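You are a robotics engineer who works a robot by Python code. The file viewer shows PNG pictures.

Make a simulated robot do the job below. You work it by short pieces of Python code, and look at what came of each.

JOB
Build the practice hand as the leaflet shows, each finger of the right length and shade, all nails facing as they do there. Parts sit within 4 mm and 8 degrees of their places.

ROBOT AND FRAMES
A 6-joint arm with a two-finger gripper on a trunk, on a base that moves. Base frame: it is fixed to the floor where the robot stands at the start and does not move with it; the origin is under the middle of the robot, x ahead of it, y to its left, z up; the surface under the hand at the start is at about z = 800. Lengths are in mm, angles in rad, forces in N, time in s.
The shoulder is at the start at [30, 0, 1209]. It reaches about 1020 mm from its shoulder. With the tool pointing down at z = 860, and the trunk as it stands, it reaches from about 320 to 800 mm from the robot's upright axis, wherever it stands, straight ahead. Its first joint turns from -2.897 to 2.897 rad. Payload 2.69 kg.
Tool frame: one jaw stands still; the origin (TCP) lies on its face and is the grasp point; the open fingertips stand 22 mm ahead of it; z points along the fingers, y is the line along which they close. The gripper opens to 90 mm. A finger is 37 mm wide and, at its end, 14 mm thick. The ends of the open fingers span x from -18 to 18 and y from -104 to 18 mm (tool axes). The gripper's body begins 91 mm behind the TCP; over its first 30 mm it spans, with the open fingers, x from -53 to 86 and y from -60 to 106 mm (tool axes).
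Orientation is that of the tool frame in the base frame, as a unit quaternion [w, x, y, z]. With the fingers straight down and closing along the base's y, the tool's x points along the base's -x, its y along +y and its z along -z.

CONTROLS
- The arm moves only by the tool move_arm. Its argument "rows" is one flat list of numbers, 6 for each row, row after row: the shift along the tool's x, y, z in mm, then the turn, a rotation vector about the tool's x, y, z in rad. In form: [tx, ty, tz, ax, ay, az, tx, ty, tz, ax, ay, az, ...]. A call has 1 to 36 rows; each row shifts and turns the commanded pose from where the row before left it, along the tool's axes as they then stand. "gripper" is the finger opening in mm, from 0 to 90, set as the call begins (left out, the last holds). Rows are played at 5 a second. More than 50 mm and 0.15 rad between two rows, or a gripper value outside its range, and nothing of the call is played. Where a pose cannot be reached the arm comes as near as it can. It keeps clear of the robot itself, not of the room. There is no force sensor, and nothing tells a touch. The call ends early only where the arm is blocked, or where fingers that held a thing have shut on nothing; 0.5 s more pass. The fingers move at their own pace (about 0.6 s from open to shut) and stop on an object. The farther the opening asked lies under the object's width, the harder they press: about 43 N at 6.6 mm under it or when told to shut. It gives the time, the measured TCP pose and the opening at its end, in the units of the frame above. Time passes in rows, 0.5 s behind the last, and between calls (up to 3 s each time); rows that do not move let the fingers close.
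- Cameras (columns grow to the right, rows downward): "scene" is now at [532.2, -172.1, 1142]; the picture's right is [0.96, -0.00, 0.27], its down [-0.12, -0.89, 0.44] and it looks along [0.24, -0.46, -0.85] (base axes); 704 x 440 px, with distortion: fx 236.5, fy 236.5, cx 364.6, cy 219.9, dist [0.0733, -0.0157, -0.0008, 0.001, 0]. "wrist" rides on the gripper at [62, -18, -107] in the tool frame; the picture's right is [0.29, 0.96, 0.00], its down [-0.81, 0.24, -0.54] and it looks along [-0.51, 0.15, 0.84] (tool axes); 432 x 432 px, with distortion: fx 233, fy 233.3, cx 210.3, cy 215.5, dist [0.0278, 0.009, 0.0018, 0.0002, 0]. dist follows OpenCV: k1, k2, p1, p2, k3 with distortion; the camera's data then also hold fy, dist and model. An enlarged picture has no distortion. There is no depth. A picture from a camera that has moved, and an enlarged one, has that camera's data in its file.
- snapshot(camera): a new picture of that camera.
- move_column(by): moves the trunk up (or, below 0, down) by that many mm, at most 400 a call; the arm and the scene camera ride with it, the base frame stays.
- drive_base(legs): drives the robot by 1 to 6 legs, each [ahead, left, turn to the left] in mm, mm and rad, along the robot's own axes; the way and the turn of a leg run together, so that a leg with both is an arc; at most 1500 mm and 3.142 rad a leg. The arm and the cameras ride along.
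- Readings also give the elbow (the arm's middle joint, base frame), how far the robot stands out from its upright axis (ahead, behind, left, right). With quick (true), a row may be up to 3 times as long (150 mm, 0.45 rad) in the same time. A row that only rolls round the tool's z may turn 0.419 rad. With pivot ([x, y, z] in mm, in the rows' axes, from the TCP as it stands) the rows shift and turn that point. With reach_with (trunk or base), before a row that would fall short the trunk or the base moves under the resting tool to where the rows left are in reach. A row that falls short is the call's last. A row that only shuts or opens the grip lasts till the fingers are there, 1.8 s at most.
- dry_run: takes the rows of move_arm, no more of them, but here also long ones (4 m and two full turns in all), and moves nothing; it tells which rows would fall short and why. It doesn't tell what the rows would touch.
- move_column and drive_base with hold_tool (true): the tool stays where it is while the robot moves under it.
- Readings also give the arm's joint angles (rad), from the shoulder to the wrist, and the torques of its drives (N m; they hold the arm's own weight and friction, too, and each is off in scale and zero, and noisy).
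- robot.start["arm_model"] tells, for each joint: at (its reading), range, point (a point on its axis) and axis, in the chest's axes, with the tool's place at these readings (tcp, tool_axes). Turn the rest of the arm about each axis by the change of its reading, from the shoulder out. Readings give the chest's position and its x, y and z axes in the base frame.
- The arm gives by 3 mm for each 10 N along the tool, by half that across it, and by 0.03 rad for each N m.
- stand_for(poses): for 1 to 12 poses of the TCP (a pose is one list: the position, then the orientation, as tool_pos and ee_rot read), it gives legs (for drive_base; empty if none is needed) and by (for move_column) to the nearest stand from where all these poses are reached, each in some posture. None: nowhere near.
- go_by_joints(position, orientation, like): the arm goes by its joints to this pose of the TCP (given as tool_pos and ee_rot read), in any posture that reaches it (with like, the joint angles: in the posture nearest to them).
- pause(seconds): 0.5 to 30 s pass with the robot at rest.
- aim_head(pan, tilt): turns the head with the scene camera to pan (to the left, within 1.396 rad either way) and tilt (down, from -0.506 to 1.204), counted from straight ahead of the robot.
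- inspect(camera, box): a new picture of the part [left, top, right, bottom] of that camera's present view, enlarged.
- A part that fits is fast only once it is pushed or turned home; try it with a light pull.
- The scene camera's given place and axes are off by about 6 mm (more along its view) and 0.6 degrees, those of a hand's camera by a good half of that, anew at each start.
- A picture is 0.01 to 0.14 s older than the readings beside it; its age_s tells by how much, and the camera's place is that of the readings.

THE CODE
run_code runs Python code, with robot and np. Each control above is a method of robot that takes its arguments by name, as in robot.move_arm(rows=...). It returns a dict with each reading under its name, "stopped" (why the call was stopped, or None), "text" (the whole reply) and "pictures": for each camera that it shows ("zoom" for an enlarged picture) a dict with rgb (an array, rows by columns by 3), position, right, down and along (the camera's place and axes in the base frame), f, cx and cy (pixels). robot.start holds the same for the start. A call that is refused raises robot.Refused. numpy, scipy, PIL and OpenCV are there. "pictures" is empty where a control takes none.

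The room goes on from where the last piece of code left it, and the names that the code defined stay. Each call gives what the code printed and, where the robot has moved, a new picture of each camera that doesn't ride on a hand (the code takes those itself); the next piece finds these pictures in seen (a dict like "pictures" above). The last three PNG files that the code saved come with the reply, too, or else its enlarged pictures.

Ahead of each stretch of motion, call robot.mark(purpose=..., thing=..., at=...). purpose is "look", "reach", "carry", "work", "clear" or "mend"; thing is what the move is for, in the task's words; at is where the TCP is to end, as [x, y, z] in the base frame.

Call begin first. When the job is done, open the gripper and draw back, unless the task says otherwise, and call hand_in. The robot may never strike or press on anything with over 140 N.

Request:
begin()

```text
The code runs in /workdir/runs/start0.
time: 0.0
tool_pos: [507.4, -240.6, 1073.0]
ee_rot: [-0.001, 0.0, 1.0, 0.0]
width: 90.0
joint angles: [0.468, 0.508, 0.0, 1.829, 0.0, 0.803, -0.468]
joint torques: [-0.11, -27.13, -0.57, -7.9, 0.16, -0.05, 0.06]
elbow: [236.8, -104.5, 1543.2]
trunk travel left (down, up): [-277.0, 263.0]
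robot x, y, heading: [-0.9, 0.4, -0.004]
stands out: [574.0, 270.0, 270.0, 347.0]
chest position: [3.5, -1.8, 1207.9]
chest axes: [[1.0, 0.0, -0.0028], [0.0, 1.0, 0.0012], [0.0028, -0.0012, 1.0]]
head pan, tilt: [-0.276, 0.48]
at 0 s; pictures: scene
```

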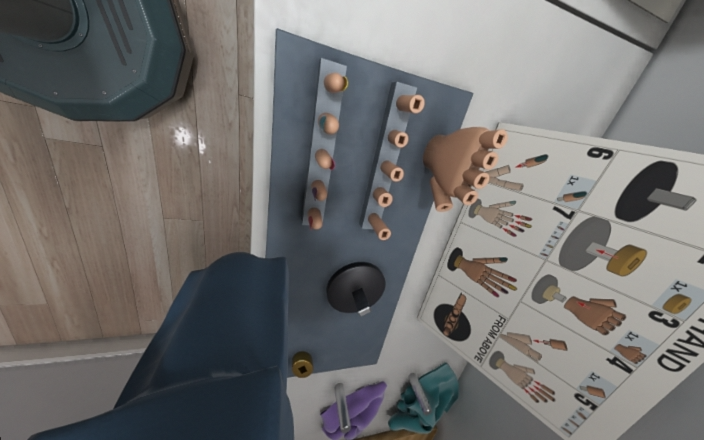

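```python
print(robot.start.keys())
print(robot.start['text'])
print(robot.start['arm_model'])
for k,v in robot.start['pictures'].items():
    print(k,{a:b for a,b in v.items() if a!='rgb'})
from PIL import Image
r=robot.snapshot(camera='wrist')
print(r['text'])
w0=r['pictures']['wrist']
print({a:b for a,b in w0.items() if a!='rgb'})
Image.fromarray(w0['rgb']).resize((864,864),Image.LANCZOS).save('w0.png')
r=robot.inspect(camera='scene',box=[420,120,704,440])
z=r['pictures']['zoom']
print({a:b for a,b in z.items() if a!='rgb'}, z['rgb'].shape)
Image.fromarray(z['rgb']).save('z0.png')
```

```text
dict_keys(['stopped', 'text', 'time', 'tool_pos', 'ee_rot', 'width', 'joint angles', 'joint torques', 'elbow', 'trunk travel left (down, up)', 'robot x, y, heading', 'stands out', 'chest position', 'chest axes', 'head pan, tilt', 'pictures', 'arm_model'])
time: 0.0
tool_pos: [507.4, -240.6, 1073.0]
ee_rot: [-0.001, 0.0, 1.0, 0.0]
width: 90.0
joint angles: [0.468, 0.508, 0.0, 1.829, 0.0, 0.803, -0.468]
joint torques: [-0.11, -27.13, -0.57, -7.9, 0.16, -0.05, 0.06]
elbow: [236.8, -104.5, 1543.2]
trunk travel left (down, up): [-277.0, 263.0]
robot x, y, heading: [-0.9, 0.4, -0.004]
stands out: [574.0, 270.0, 270.0, 347.0]
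chest position: [3.5, -1.8, 1207.9]
chest axes: [[1.0, 0.0, -0.0028], [0.0, 1.0, 0.0012], [0.0028, -0.0012, 1.0]]
head pan, tilt: [-0.276, 0.48]
{'at': [0.46775, 0.50859, 0.0, 1.82858, 0.0007, 0.8025, -0.4681], 'range': [[-2.86234, 2.86234], [-1.46608, 2.05949], [0.0, 0.0], [0.03491, 2.56563], [-2.86234, 2.86234], [-2.00713, 2.00713], [-3.00197, 3.00197]], 'point': [[27.1, 1.3, -172.4], [26.6, 1.5, 0.7], [79.2, -25.1, 107.2], [232.8, -102.7, 336.4], [334.5, -154.1, 282.2], [498.7, -236.9, 106.1], [499.0, -237.1, 36.1]], 'axis': [[0.0028, -0.0012, -1.0], [0.4508, 0.8926, 0.0002], [0.0, 0.0, 0.0], [0.4508, 0.8926, 0.0002], [0.6449, -0.3256, -0.6914], [0.4512, 0.8924, 0.0006], [0.0046, -0.0016, -1.0]], 'slides': [False, False, False, False, False, False, False], 'tcp': [499.8, -237.3, -131.9], 'tool_axes': [[-1.0, 0.0, -0.0046], [0.0, 1.0, -0.0016], [0.0046, -0.0016, -1.0]]}
scene {'position': array([ 532.2, -172.1, 1142. ]), 'right': array([ 9.626e-01, -3.000e-04,  2.709e-01]), 'down': array([-0.125 , -0.8877,  0.4431]), 'along': array([ 0.2404, -0.4604, -0.8545]), 'f': 236.5, 'cx': 364.6, 'cy': 219.9, 'fy': 236.5, 'dist': array([ 0.0733, -0.0157, -0.0008,  0.001 ,  0.    ]), 'model': 'radial', 'age_s': 0.029}
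wrist {'position': array([ 443.5, -259.5, 1179. ]), 'right': array([-0.2894,  0.9572,  0.0013]), 'down': array([0.8084, 0.2436, 0.5359]), 'along': array([ 0.5126,  0.1562, -0.8444]), 'f': 233.0, 'cx': 210.3, 'cy': 215.5, 'fy': 233.3, 'dist': array([0.0278, 0.009 , 0.0018, 0.0002, 0.    ]), 'model': 'radial', 'age_s': 0.041}
taken
{'position': array([ 443.5, -259.5, 1179. ]), 'right': array([-0.2894,  0.9572,  0.0013]), 'down': array([0.8084, 0.2436, 0.5359]), 'along': array([ 0.5126,  0.1562, -0.8444]), 'f': 233.0, 'cx': 210.3, 'cy': 215.5, 'fy': 233.3, 'dist': array([0.0278, 0.009 , 0.0018, 0.0002, 0.    ]), 'model': 'radial', 'age_s': 0.041}
{'position': array([ 532.2, -172.1, 1142. ]), 'right': array([ 9.626e-01, -3.000e-04,  2.709e-01]), 'down': array([-0.125 , -0.8877,  0.4431]), 'along': array([ 0.2404, -0.4604, -0.8545]), 'f': 339.0, 'cx': 218.4, 'cy': 140.7, 'age_s': 0.029} (442, 704, 3)
at 0 s; pictures: w0.png, z0.png
```

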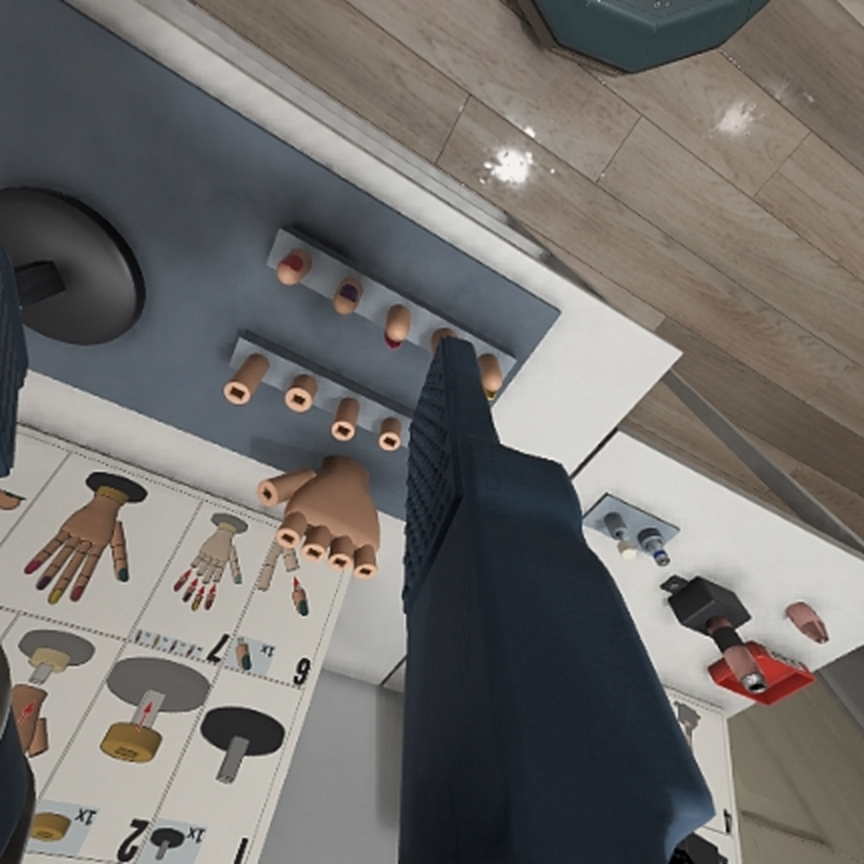

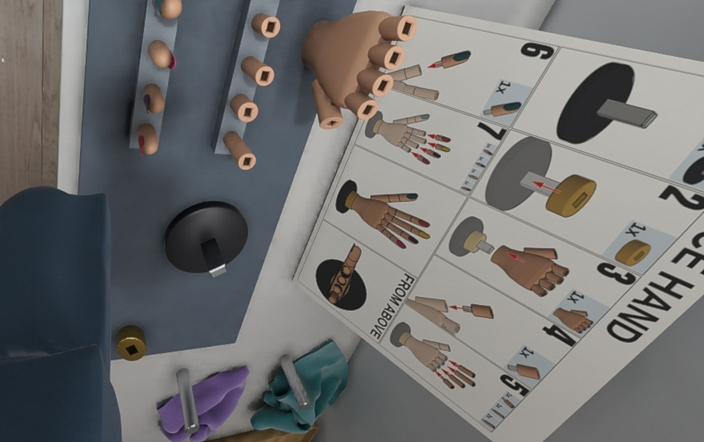

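```python
import cv2, pickle
def zoom(cam,box):
    return robot.inspect(camera=cam,box=[float(b) for b in box])['pictures']['zoom']
z=zoom('scene',[440,230,557,303])
print({a:b for a,b in z.items() if a!='rgb'}, z['rgb'].shape)
Image.fromarray(z['rgb']).save('z0.png')
z=zoom('wrist',[0,230,72,302])
print({a:b for a,b in z.items() if a!='rgb'}, z['rgb'].shape)
Image.fromarray(z['rgb']).save('z1.png')
```

```text
{'position': array([ 532.2, -172.1, 1142. ]), 'right': array([ 9.626e-01, -3.000e-04,  2.709e-01]), 'down': array([-0.125 , -0.8877,  0.4431]), 'along': array([ 0.2404, -0.4604, -0.8545]), 'f': 1449.5, 'cx': -441.6, 'cy': -60.5, 'age_s': 0.029} (442, 704, 3)
{'position': array([ 443.5, -259.5, 1179. ]), 'right': array([-0.2894,  0.9572,  0.0013]), 'down': array([0.8084, 0.2436, 0.5359]), 'along': array([ 0.5126,  0.1562, -0.8444]), 'f': 1415.7, 'cx': 1251.9, 'cy': -83.7, 'age_s': 0.041} (432, 432, 3)
at 0 s; pictures: z0.png, z1.png
```

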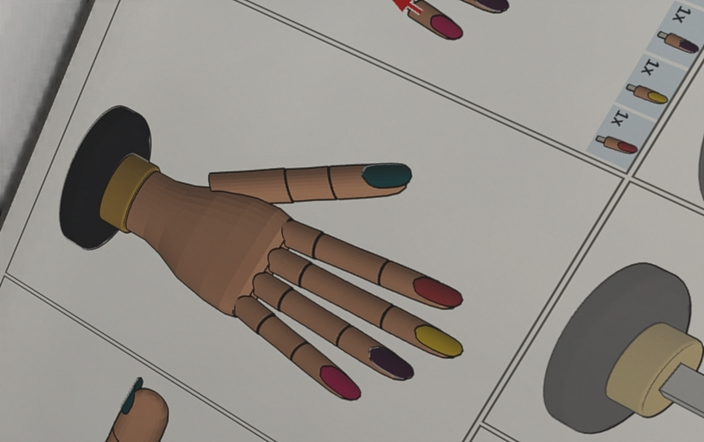

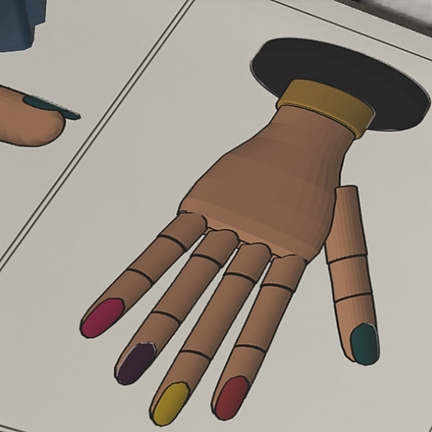

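```python
import time
def camR(c): return np.array([c['right'],c['down'],c['along']])
def mosaic(cam,box,step=None):
    W,H=(704,440) if cam=='scene' else (432,432)
    tw,th=(116,72) if cam=='scene' else (72,72)
    l,t,r,b=box
    nx=int(np.ceil((r-l-tw)/(tw*0.85)))+1; ny=int(np.ceil((b-t-th)/(th*0.85)))+1
    xs=np.linspace(l,max(l,r-tw),max(nx,1)); ys=np.linspace(t,max(t,b-th),max(ny,1))
    tiles=[zoom(cam,[x,y,x+tw,y+th]) for y in ys for x in xs]
    F=1420.
    x0=min((0-z['cx'])*F/z['f'] for z in tiles); x1=max((z['rgb'].shape[1]-z['cx'])*F/z['f'] for z in tiles)
    y0=min((0-z['cy'])*F/z['f'] for z in tiles); y1=max((z['rgb'].shape[0]-z['cy'])*F/z['f'] for z in tiles)
    w=int(x1-x0);h=int(y1-y0)
    acc=np.zeros((h,w,3),np.float32);ws=np.zeros((h,w),np.float32)
    for z in tiles:
        s=F/z['f']
        M=np.array([[s,0,-z['cx']*s-x0],[0,s,-z['cy']*s-y0]])
        hh,ww=z['rgb'].shape[:2]
        wx=np.minimum(np.arange(ww),np.arange(ww)[::-1]);wy=np.minimum(np.arange(hh),np.arange(hh)[::-1])
        wt=np.clip(np.minimum(wx[None],wy[:,None])-1,0,30).astype(np.float32)
        xa=max(int(M[0,2]),0);ya=max(int(M[1,2]),0)
        xb=min(w,int(xa+ww*s+2));yb=min(h,int(ya+hh*s+2))
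        M[0,2]-=xa;M[1,2]-=ya
        im=cv2.warpAffine(z['rgb'].astype(np.float32),M,(xb-xa,yb-ya),flags=cv2.INTER_CUBIC,borderMode=cv2.BORDER_REPLICATE)
        wi=cv2.warpAffine(wt,M,(xb-xa,yb-ya))
        acc[ya:yb,xa:xb]+=im*wi[...,None];ws[ya:yb,xa:xb]+=wi
    out=dict(tiles[0]);out['rgb']=np.clip(acc/np.maximum(ws,1e-6)[...,None],0,255).astype(np.uint8)
    out['f']=F;out['cx']=-x0;out['cy']=-y0
    return out
def proj(c,P):
    P=np.atleast_2d(np.array(P,float));q=(P-c['position'])@camR(c).T
    x=q[:,0]/q[:,2];y=q[:,1]/q[:,2]
    if 'dist' in c:
        k1,k2,p1,p2,k3=c['dist'];r2=x*x+y*y;d=1+k1*r2+k2*r2*r2+k3*r2**3
        x,y=x*d+2*p1*x*y+p2*(r2+2*x*x),y*d+p1*(r2+2*y*y)+2*p2*x*y
    return np.stack([c['f']*x+c['cx'],c.get('fy',c['f'])*y+c['cy']],1)
def ray(c,uv):
    uv=np.array(uv,float)
    if 'dist' in c:
        K=np.array([[c['f'],0,c['cx']],[0,c['fy'],c['cy']],[0,0,1]])
        x,y=cv2.undistortPoints(uv.reshape(1,1,2),K,np.array(c['dist']))[0,0]
    else: x,y=(uv[0]-c['cx'])/c['f'],(uv[1]-c['cy'])/c['f']
    d=np.array([x,y,1])@camR(c);return d/np.linalg.norm(d)
def onz(c,uv,z):
    d=ray(c,uv);return c['position']+d*(z-c['position'][2])/d[2]
def tri(obs):
    A=np.zeros((3,3));b=np.zeros(3)
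    for c,uv in obs:
        d=ray(c,uv);M=np.eye(3)-np.outer(d,d);A+=M;b+=M@c['position']
    P=np.linalg.solve(A,b)
    return P,[round(float(np.linalg.norm(np.cross(P-c['position'],ray(c,uv)))),2) for c,uv in obs]
np.set_printoptions(precision=3,suppress=True)
t=time.time()
S0=mosaic('scene',[240,0,704,440])
W0=mosaic('wrist',[0,80,300,432])
print(time.time()-t,S0['rgb'].shape,W0['rgb'].shape)
Image.fromarray(S0['rgb']).save('S0.png');Image.fromarray(W0['rgb']).save('W0.png')
```

```text
46.299439430236816 (2545, 2639, 3) (2108, 1802, 3)
at 0 s; pictures: none, as the robot has not moved
```

View /workdir/runs/start0/S0.png

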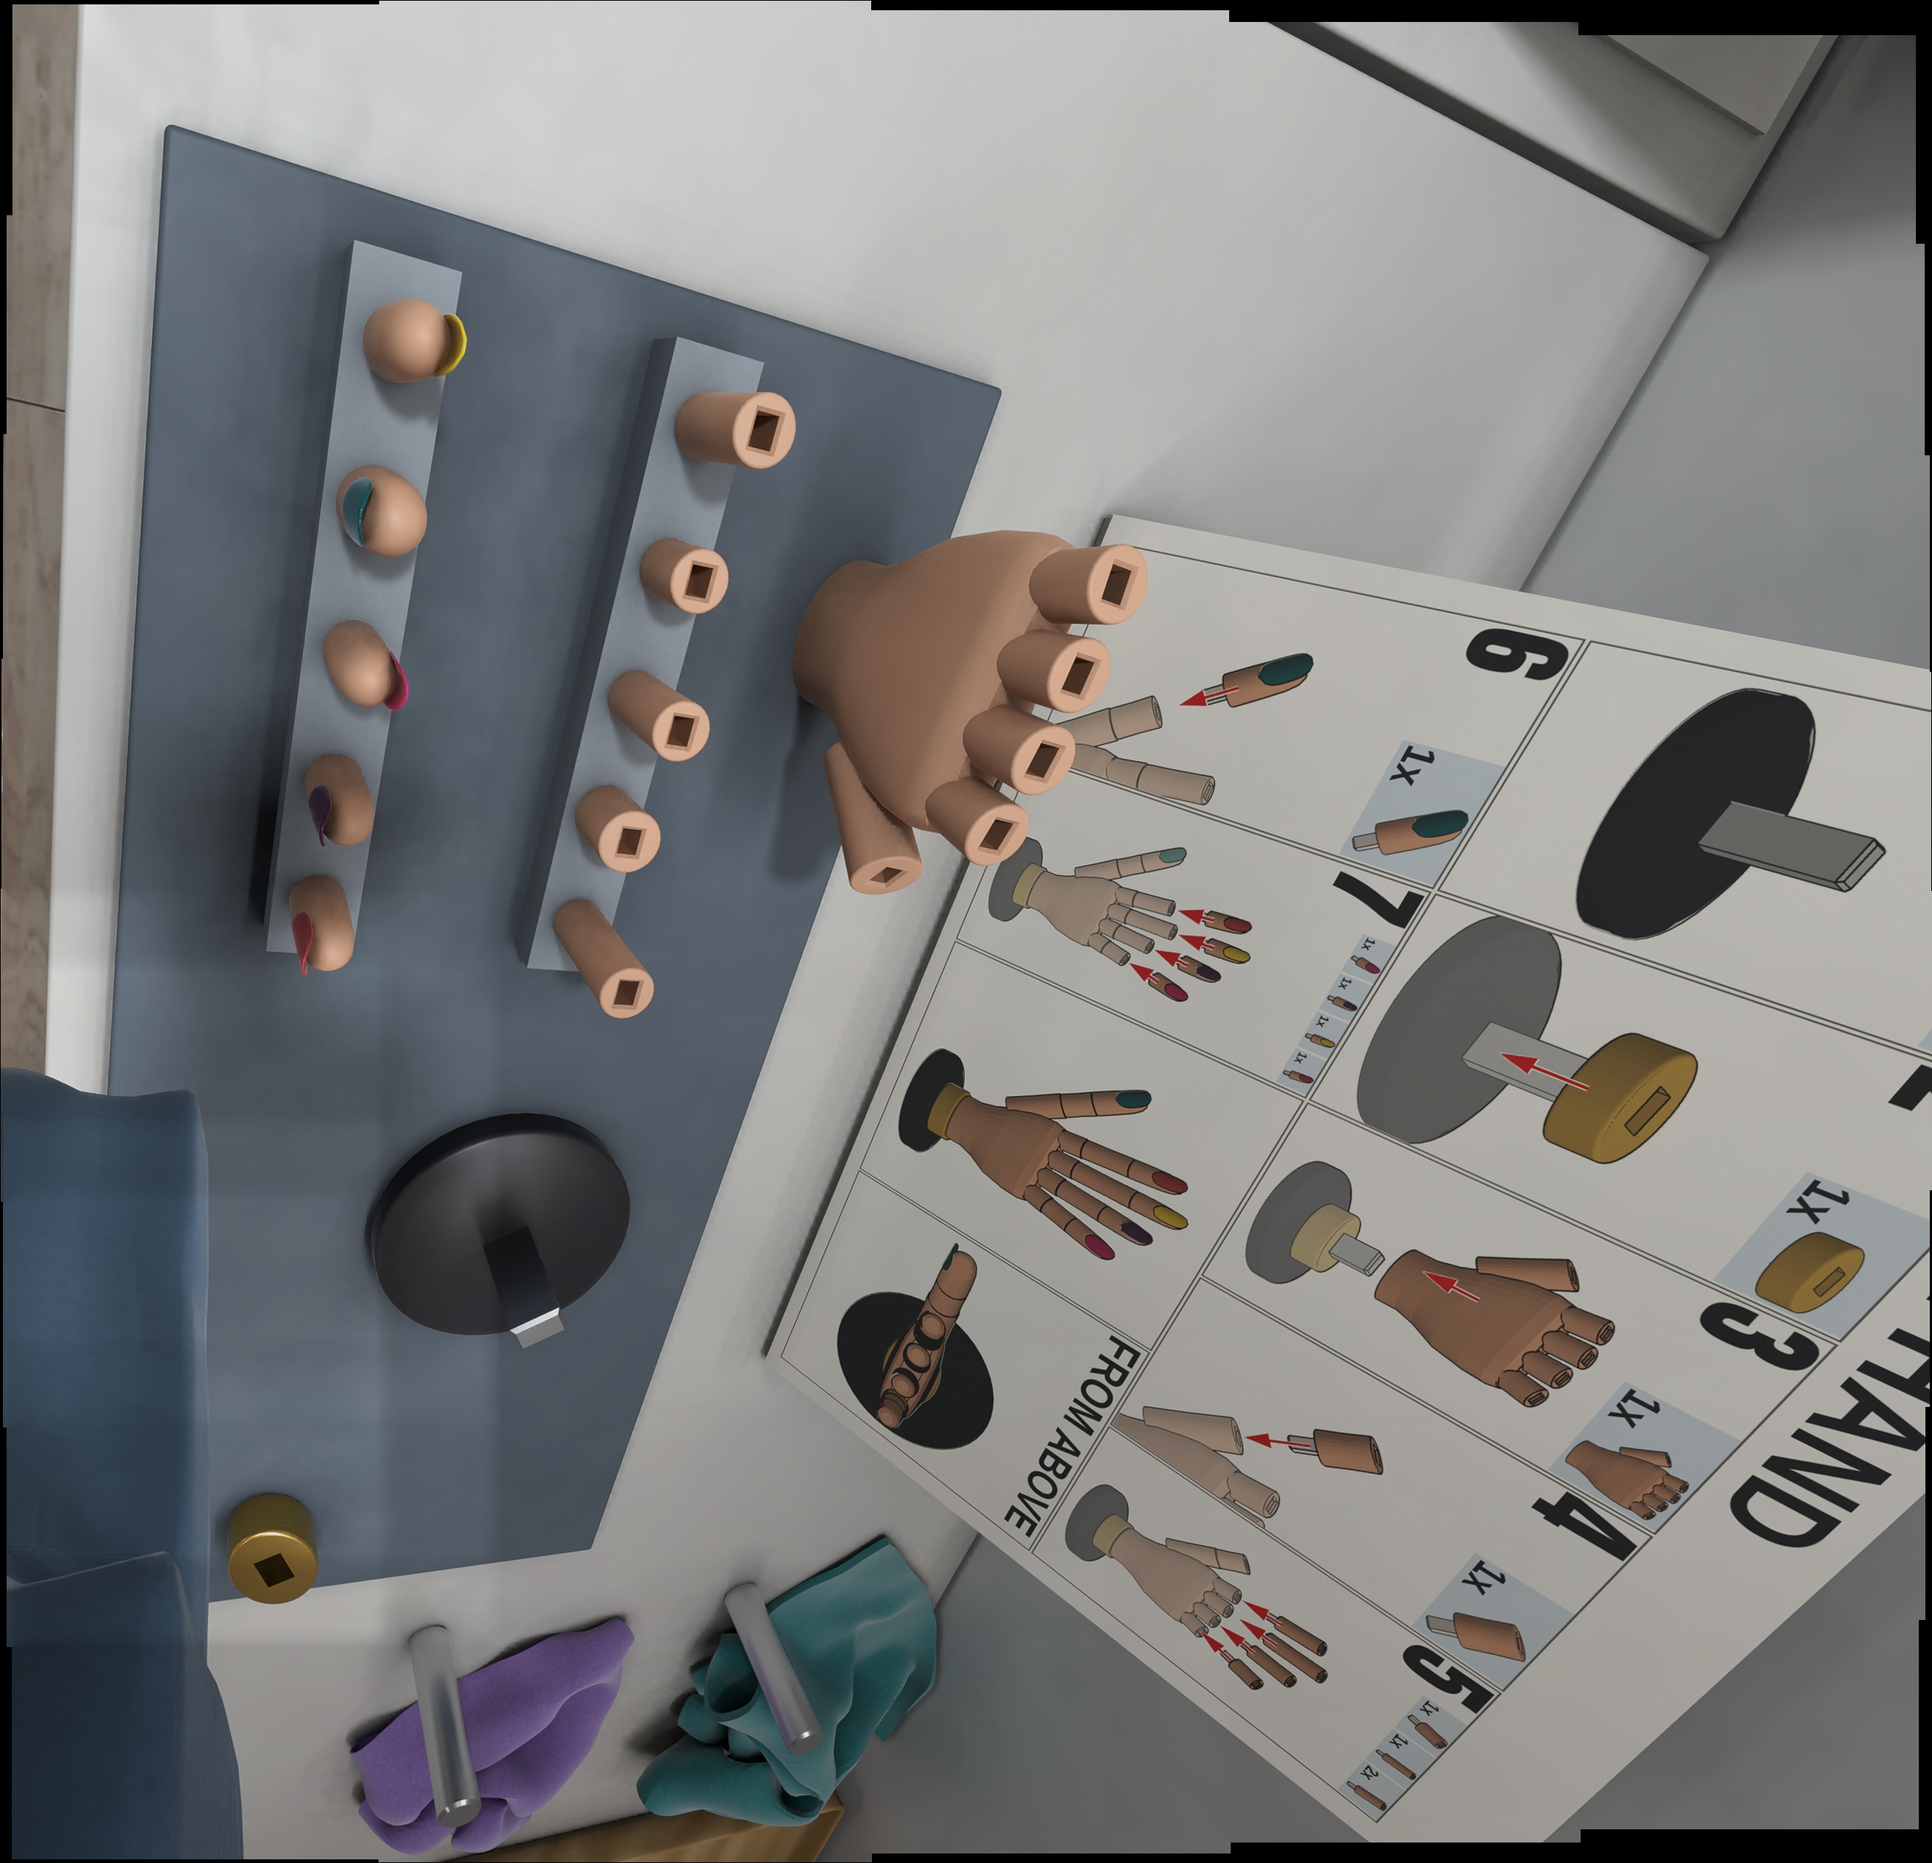

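View /workdir/runs/start0/W0.png

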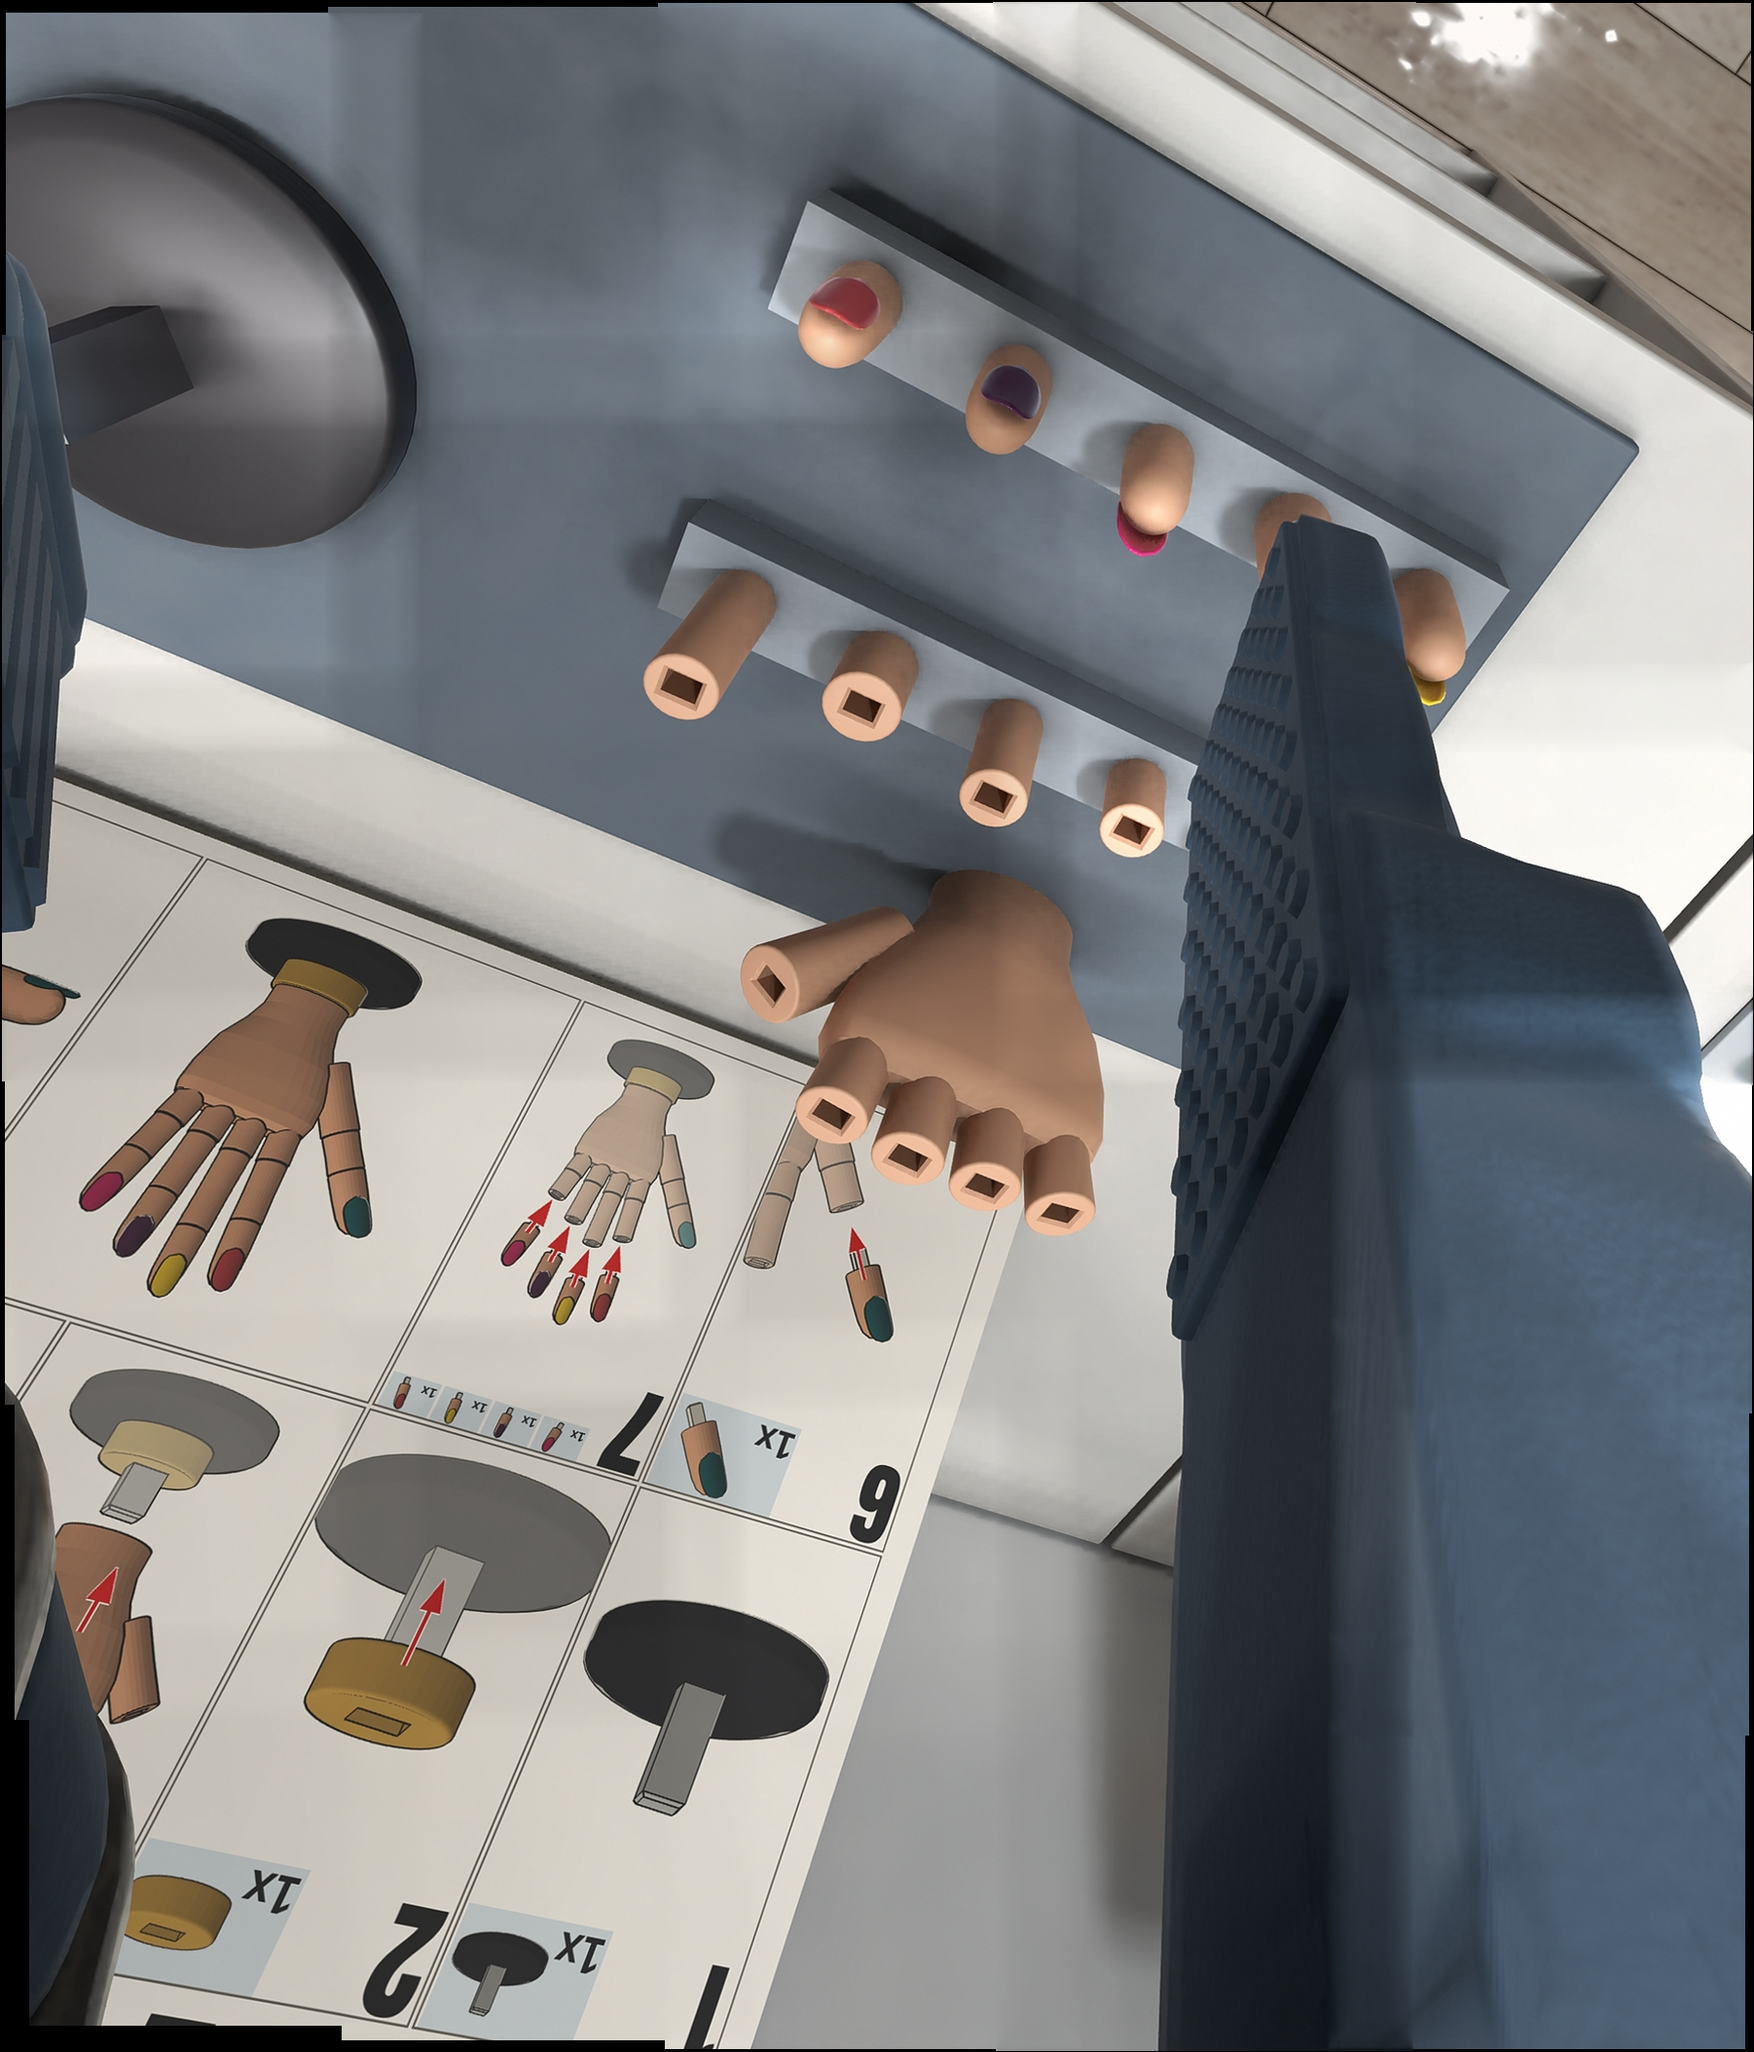

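```python
ks=2639/1960; kw=1802/1771
pairs={'mid5':((636,1007),(688,693)),'mid4':((639,853),(869,713)),'mid3':((690,741),(1002,806)),'mid2':((709,589),(1142,838)),
'index':((1011,848),(839,1124)),'middle':((1059,772),(917,1170)),'ring':((1095,685),(994,1197)),'little':((1133,593),(1070,1224)),'thumb':((900,888),(777,995)),
'rackT_c1':((270,964),(816,203)),'rackM_c1':((535,981),(696,527)),'rackT_c2':((359,243),(1524,596)),'matc':((170,127),(1655,452)),
'L_6top':((1608,650),(892,1566)),'L_67':((1455,901),(648,1496)),'L_78':((1324,1113),(376,1416)),'L_78b':((971,952),(589,1011)),'L_89b':((873,1186),(208,867)),
'tablec':((1735,262),(1112,1559))}
P={}
for k,(a,b) in pairs.items():
    P[k],e=tri([(S0,np.array(a)*ks),(W0,np.array(b)*kw)]);print(k,P[k].round(1),e)
L=np.array([P[k] for k in P if k.startswith('L_')])
c=L.mean(0);n=np.linalg.svd(L-c)[2][2];n*=-np.sign(n[0]);print(n)
u=np.cross([0,0,1],n);u/=np.linalg.norm(u);v=np.cross(n,u);print(u,v)
def rectify(cam,o,u,v,ur,vr,s):
    us=np.arange(ur[0],ur[1],1/s);vs=np.arange(vr[1],vr[0],-1/s)
    U,V=np.meshgrid(us,vs);Pp=np.array(o)+U[...,None]*np.array(u)+V[...,None]*np.array(v)
    m=proj(cam,Pp.reshape(-1,3)).reshape(len(vs),len(us),2).astype(np.float32)
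    return cv2.remap(cam['rgb'],m[...,0],m[...,1],cv2.INTER_CUBIC)
Lf=(c,u,v)
im=rectify(S0,c,u,v,(-170,330),(-120,260),4)
Image.fromarray(im).save('leaf.png')
```

```text
mid5 [ 635.5 -341.7  875.6] [0.77, 0.77]
mid4 [ 645.1 -302.   847.5] [0.7, 0.7]
mid3 [ 653.7 -261.5  862.9] [0.63, 0.63]
mid2 [ 663.  -221.3  847.8] [0.86, 0.86]
index [ 726.9 -281.9  917. ] [1.01, 1.01]
middle [ 733.3 -259.5  921.1] [0.98, 0.98]
ring [ 741.  -237.9  918. ] [1.0, 1.0]
little [ 747.2 -215.6  916.5] [1.03, 1.03]
thumb [ 718.8 -308.   882.9] [0.65, 0.65]
rackT_c1 [ 526.6 -338.5  822.1] [0.51, 0.51]
rackM_c1 [ 616.9 -358.2  822.9] [0.68, 0.68]
rackT_c2 [ 572.6 -136.8  819.1] [0.8, 0.8]
matc [ 529.8 -111.   796. ] [0.73, 0.73]
L_6top [ 902.7 -235.9  931.3] [0.55, 0.55]
L_67 [ 891.8 -314.5  927.6] [0.4, 0.4]
L_78 [ 875.1 -394.8  926.4] [0.28, 0.28]
L_78b [ 811.2 -380.7  810.9] [0.45, 0.45]
L_89b [ 783.1 -499.9  812.1] [0.29, 0.29]
tablec [1072.7 -128.7  820.2] [0.4, 0.4]
[-0.849  0.159  0.503]
[-0.184 -0.983  0.   ] [ 0.495 -0.093  0.864]
at 0 s; pictures: leaf.png
```

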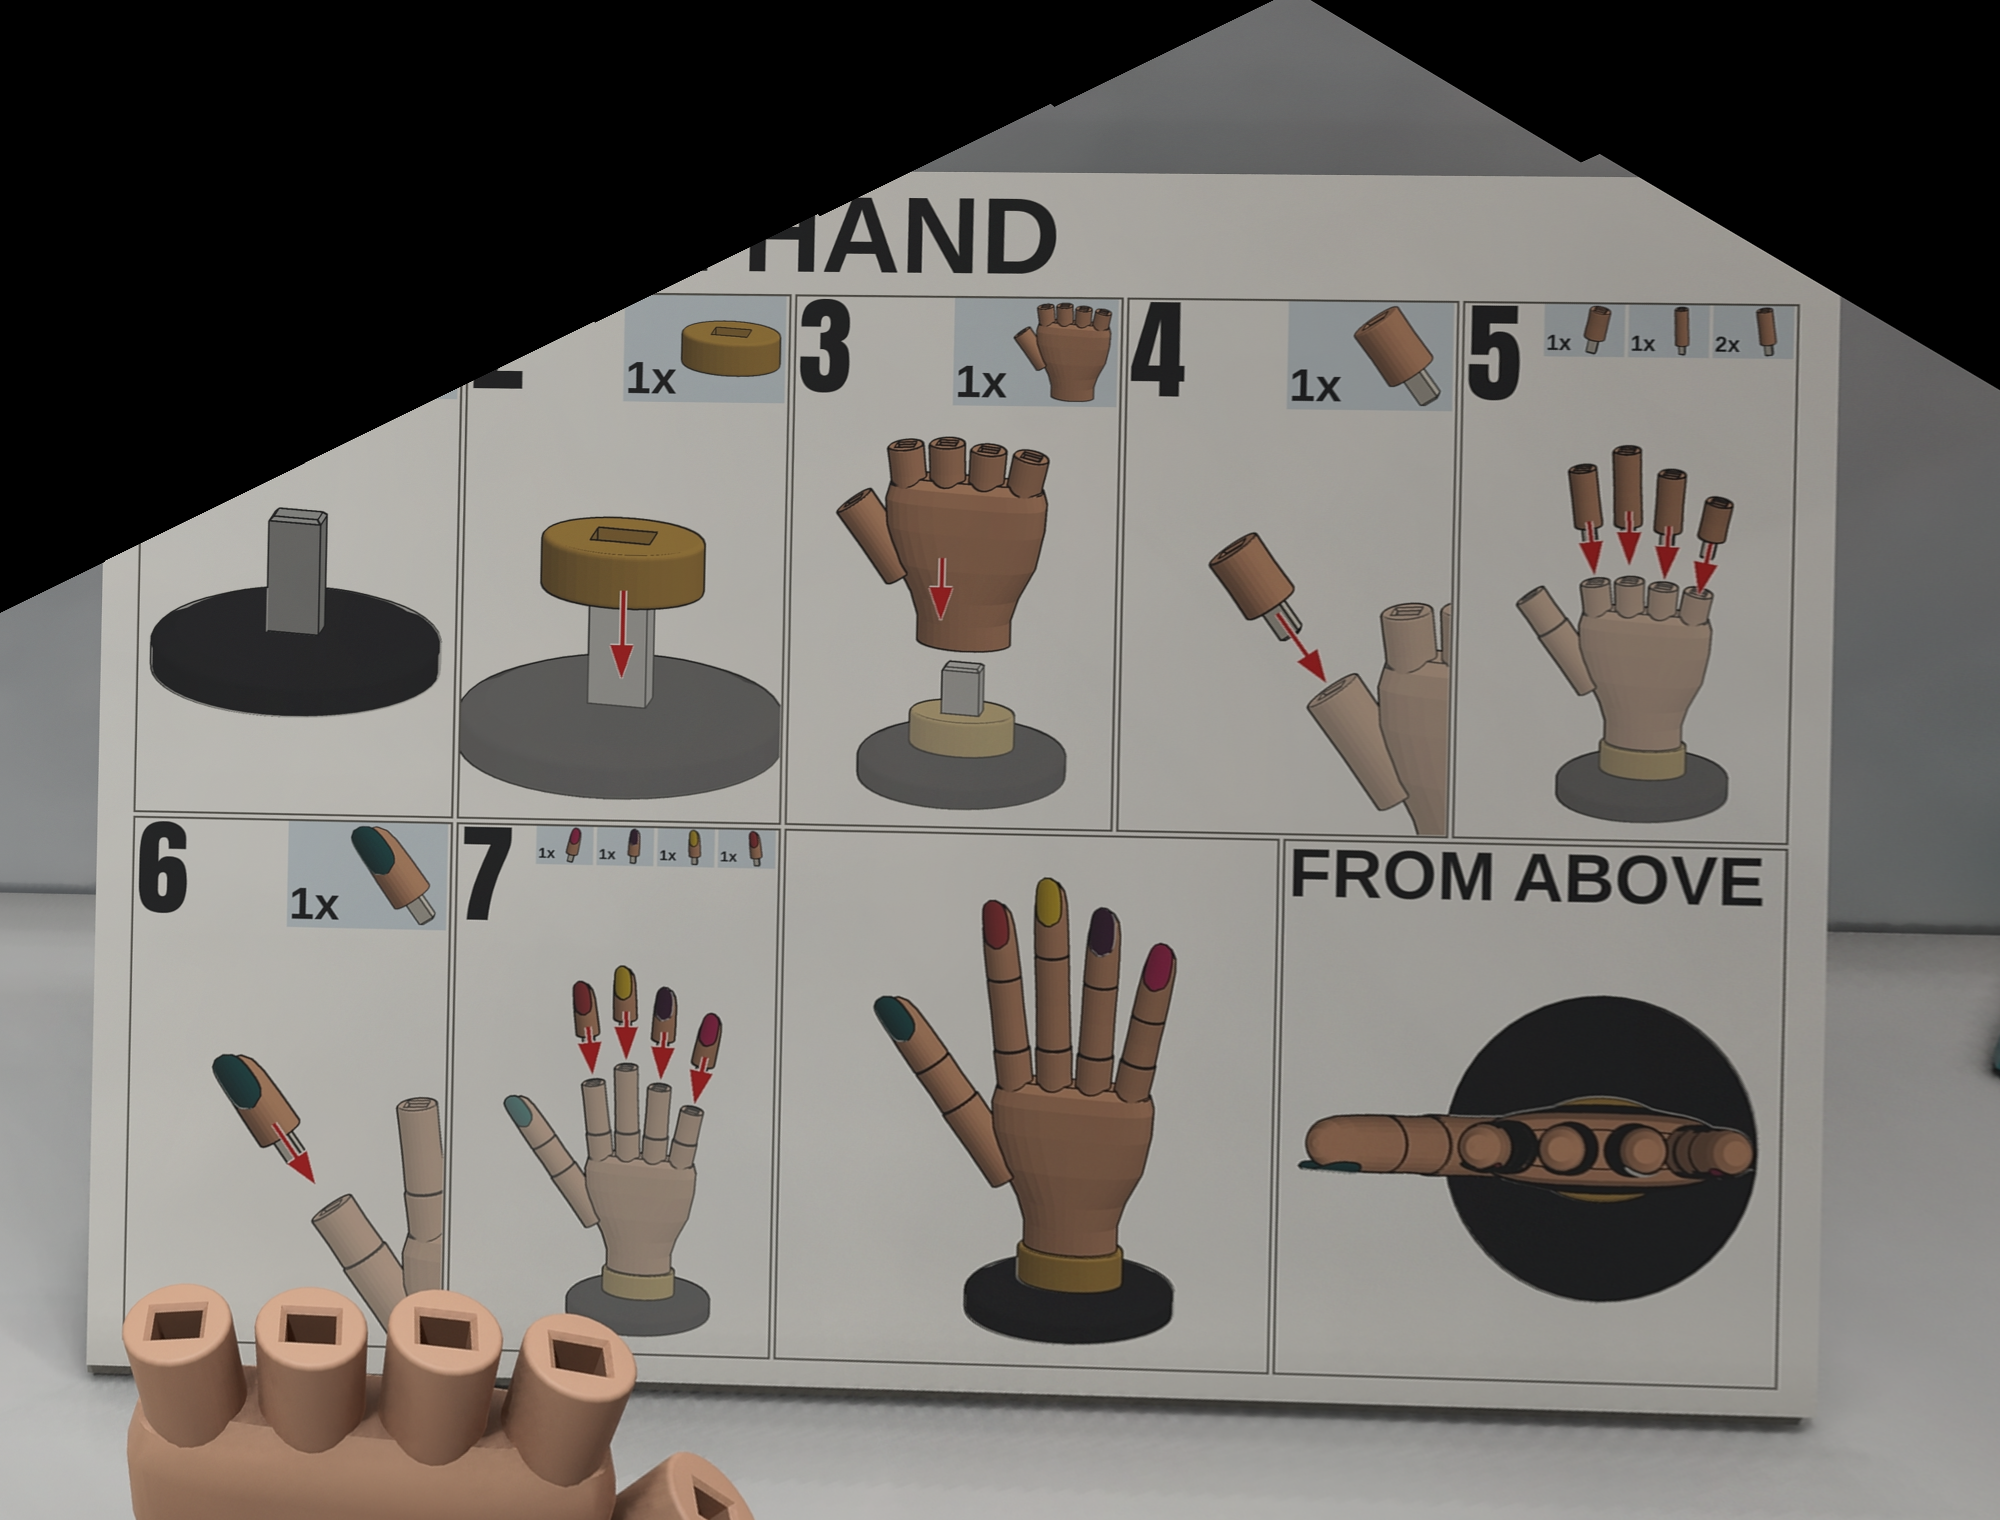

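View /workdir/runs/start0/leaf.png

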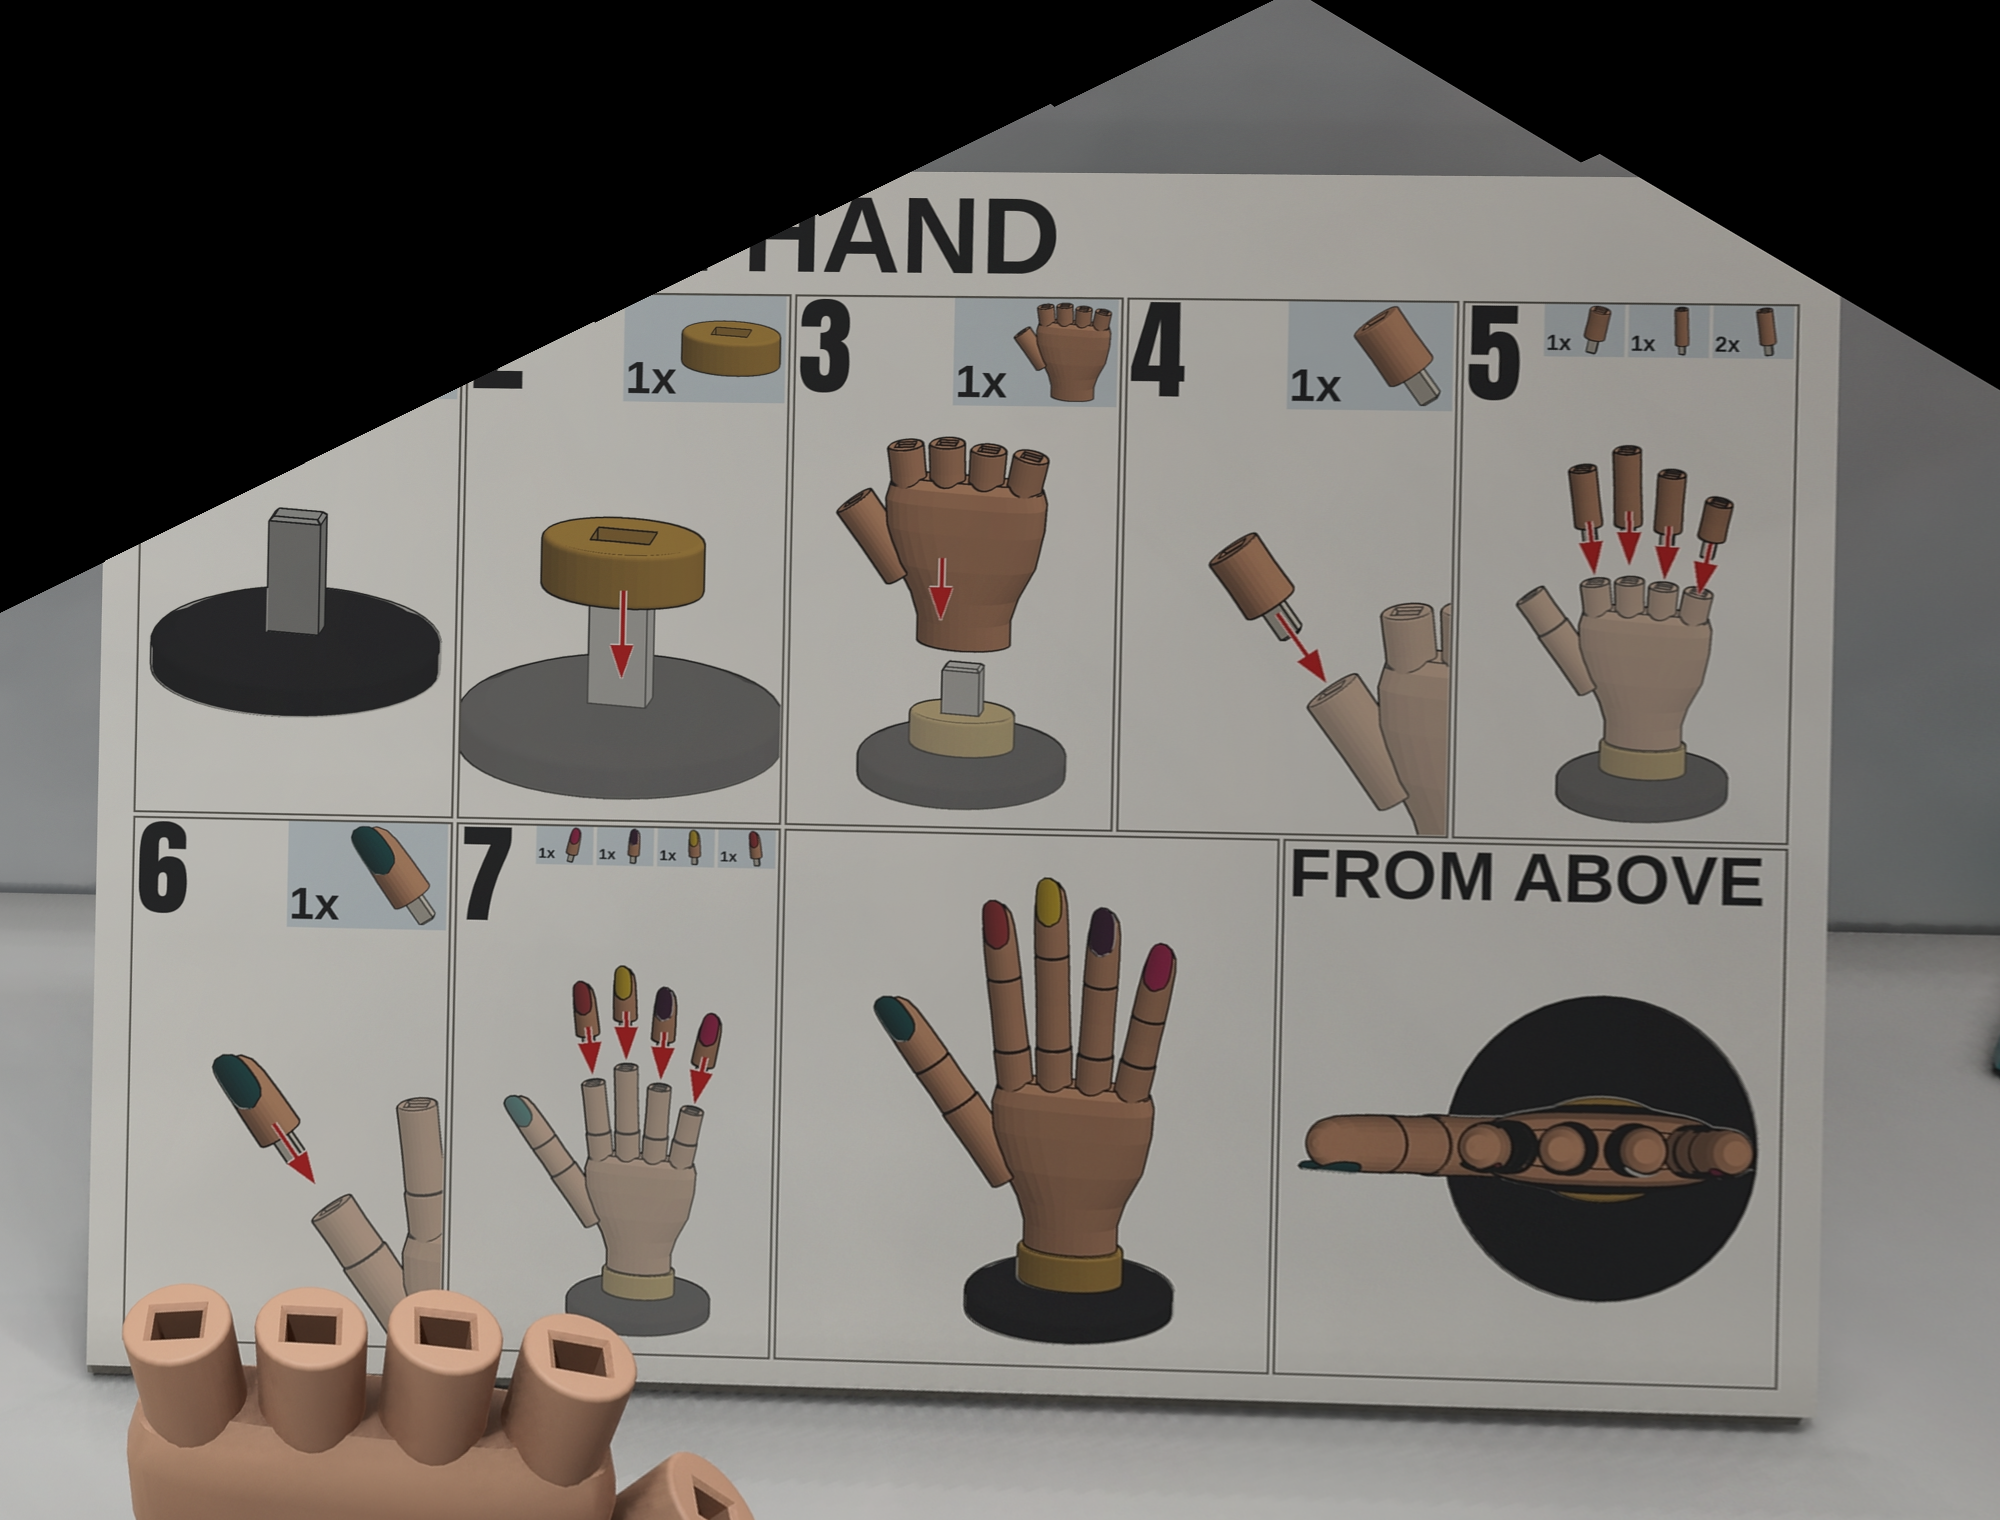

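```python
def grid(im,ur,vr,s,step,col=(0,255,0)):
    im=im.copy()
    for a in np.arange(np.ceil(ur[0]/step)*step,ur[1],step):
        x=int((a-ur[0])*s);cv2.line(im,(x,0),(x,12),col,1);cv2.putText(im,'%g'%a,(x+2,24),0,0.4,col,1)
        for b in np.arange(np.ceil(vr[0]/step)*step,vr[1],step):
            y=int((vr[1]-b)*s);cv2.circle(im,(x,y),1,col,-1)
    for b in np.arange(np.ceil(vr[0]/step)*step,vr[1],step):
        y=int((vr[1]-b)*s);cv2.putText(im,'%g'%b,(2,y+4),0,0.4,col,1)
    return im
def save(im,n): Image.fromarray(im).save(n)
ur=(400,900);vr=(-900,-80)
save(grid(rectify(S0,[0,0,802],[1,0,0],[0,1,0],ur,vr,1.5),ur,vr,1.5,50),'top.png')
def crop(c,cen,half,k):
    x,y=int(cen[0]),int(cen[1])
    M=np.array([[k,0,-(x-half)*k],[0,k,-(y-half)*k]],float)
    im=cv2.warpAffine(c['rgb'],M,(int(2*half*k),int(2*half*k)),flags=cv2.INTER_CUBIC)
    return im
def gam(im,g=0.6): return (255*(im/255.)**g).astype(np.uint8)
a=crop(S0,np.array((505,1245))*ks,200,1.8);b=crop(S0,np.array((277,1570))*ks,90,4)
save(gam(np.hstack([a,b])),'c.png')
```

```text
at 0 s; pictures: top.png, c.png
```

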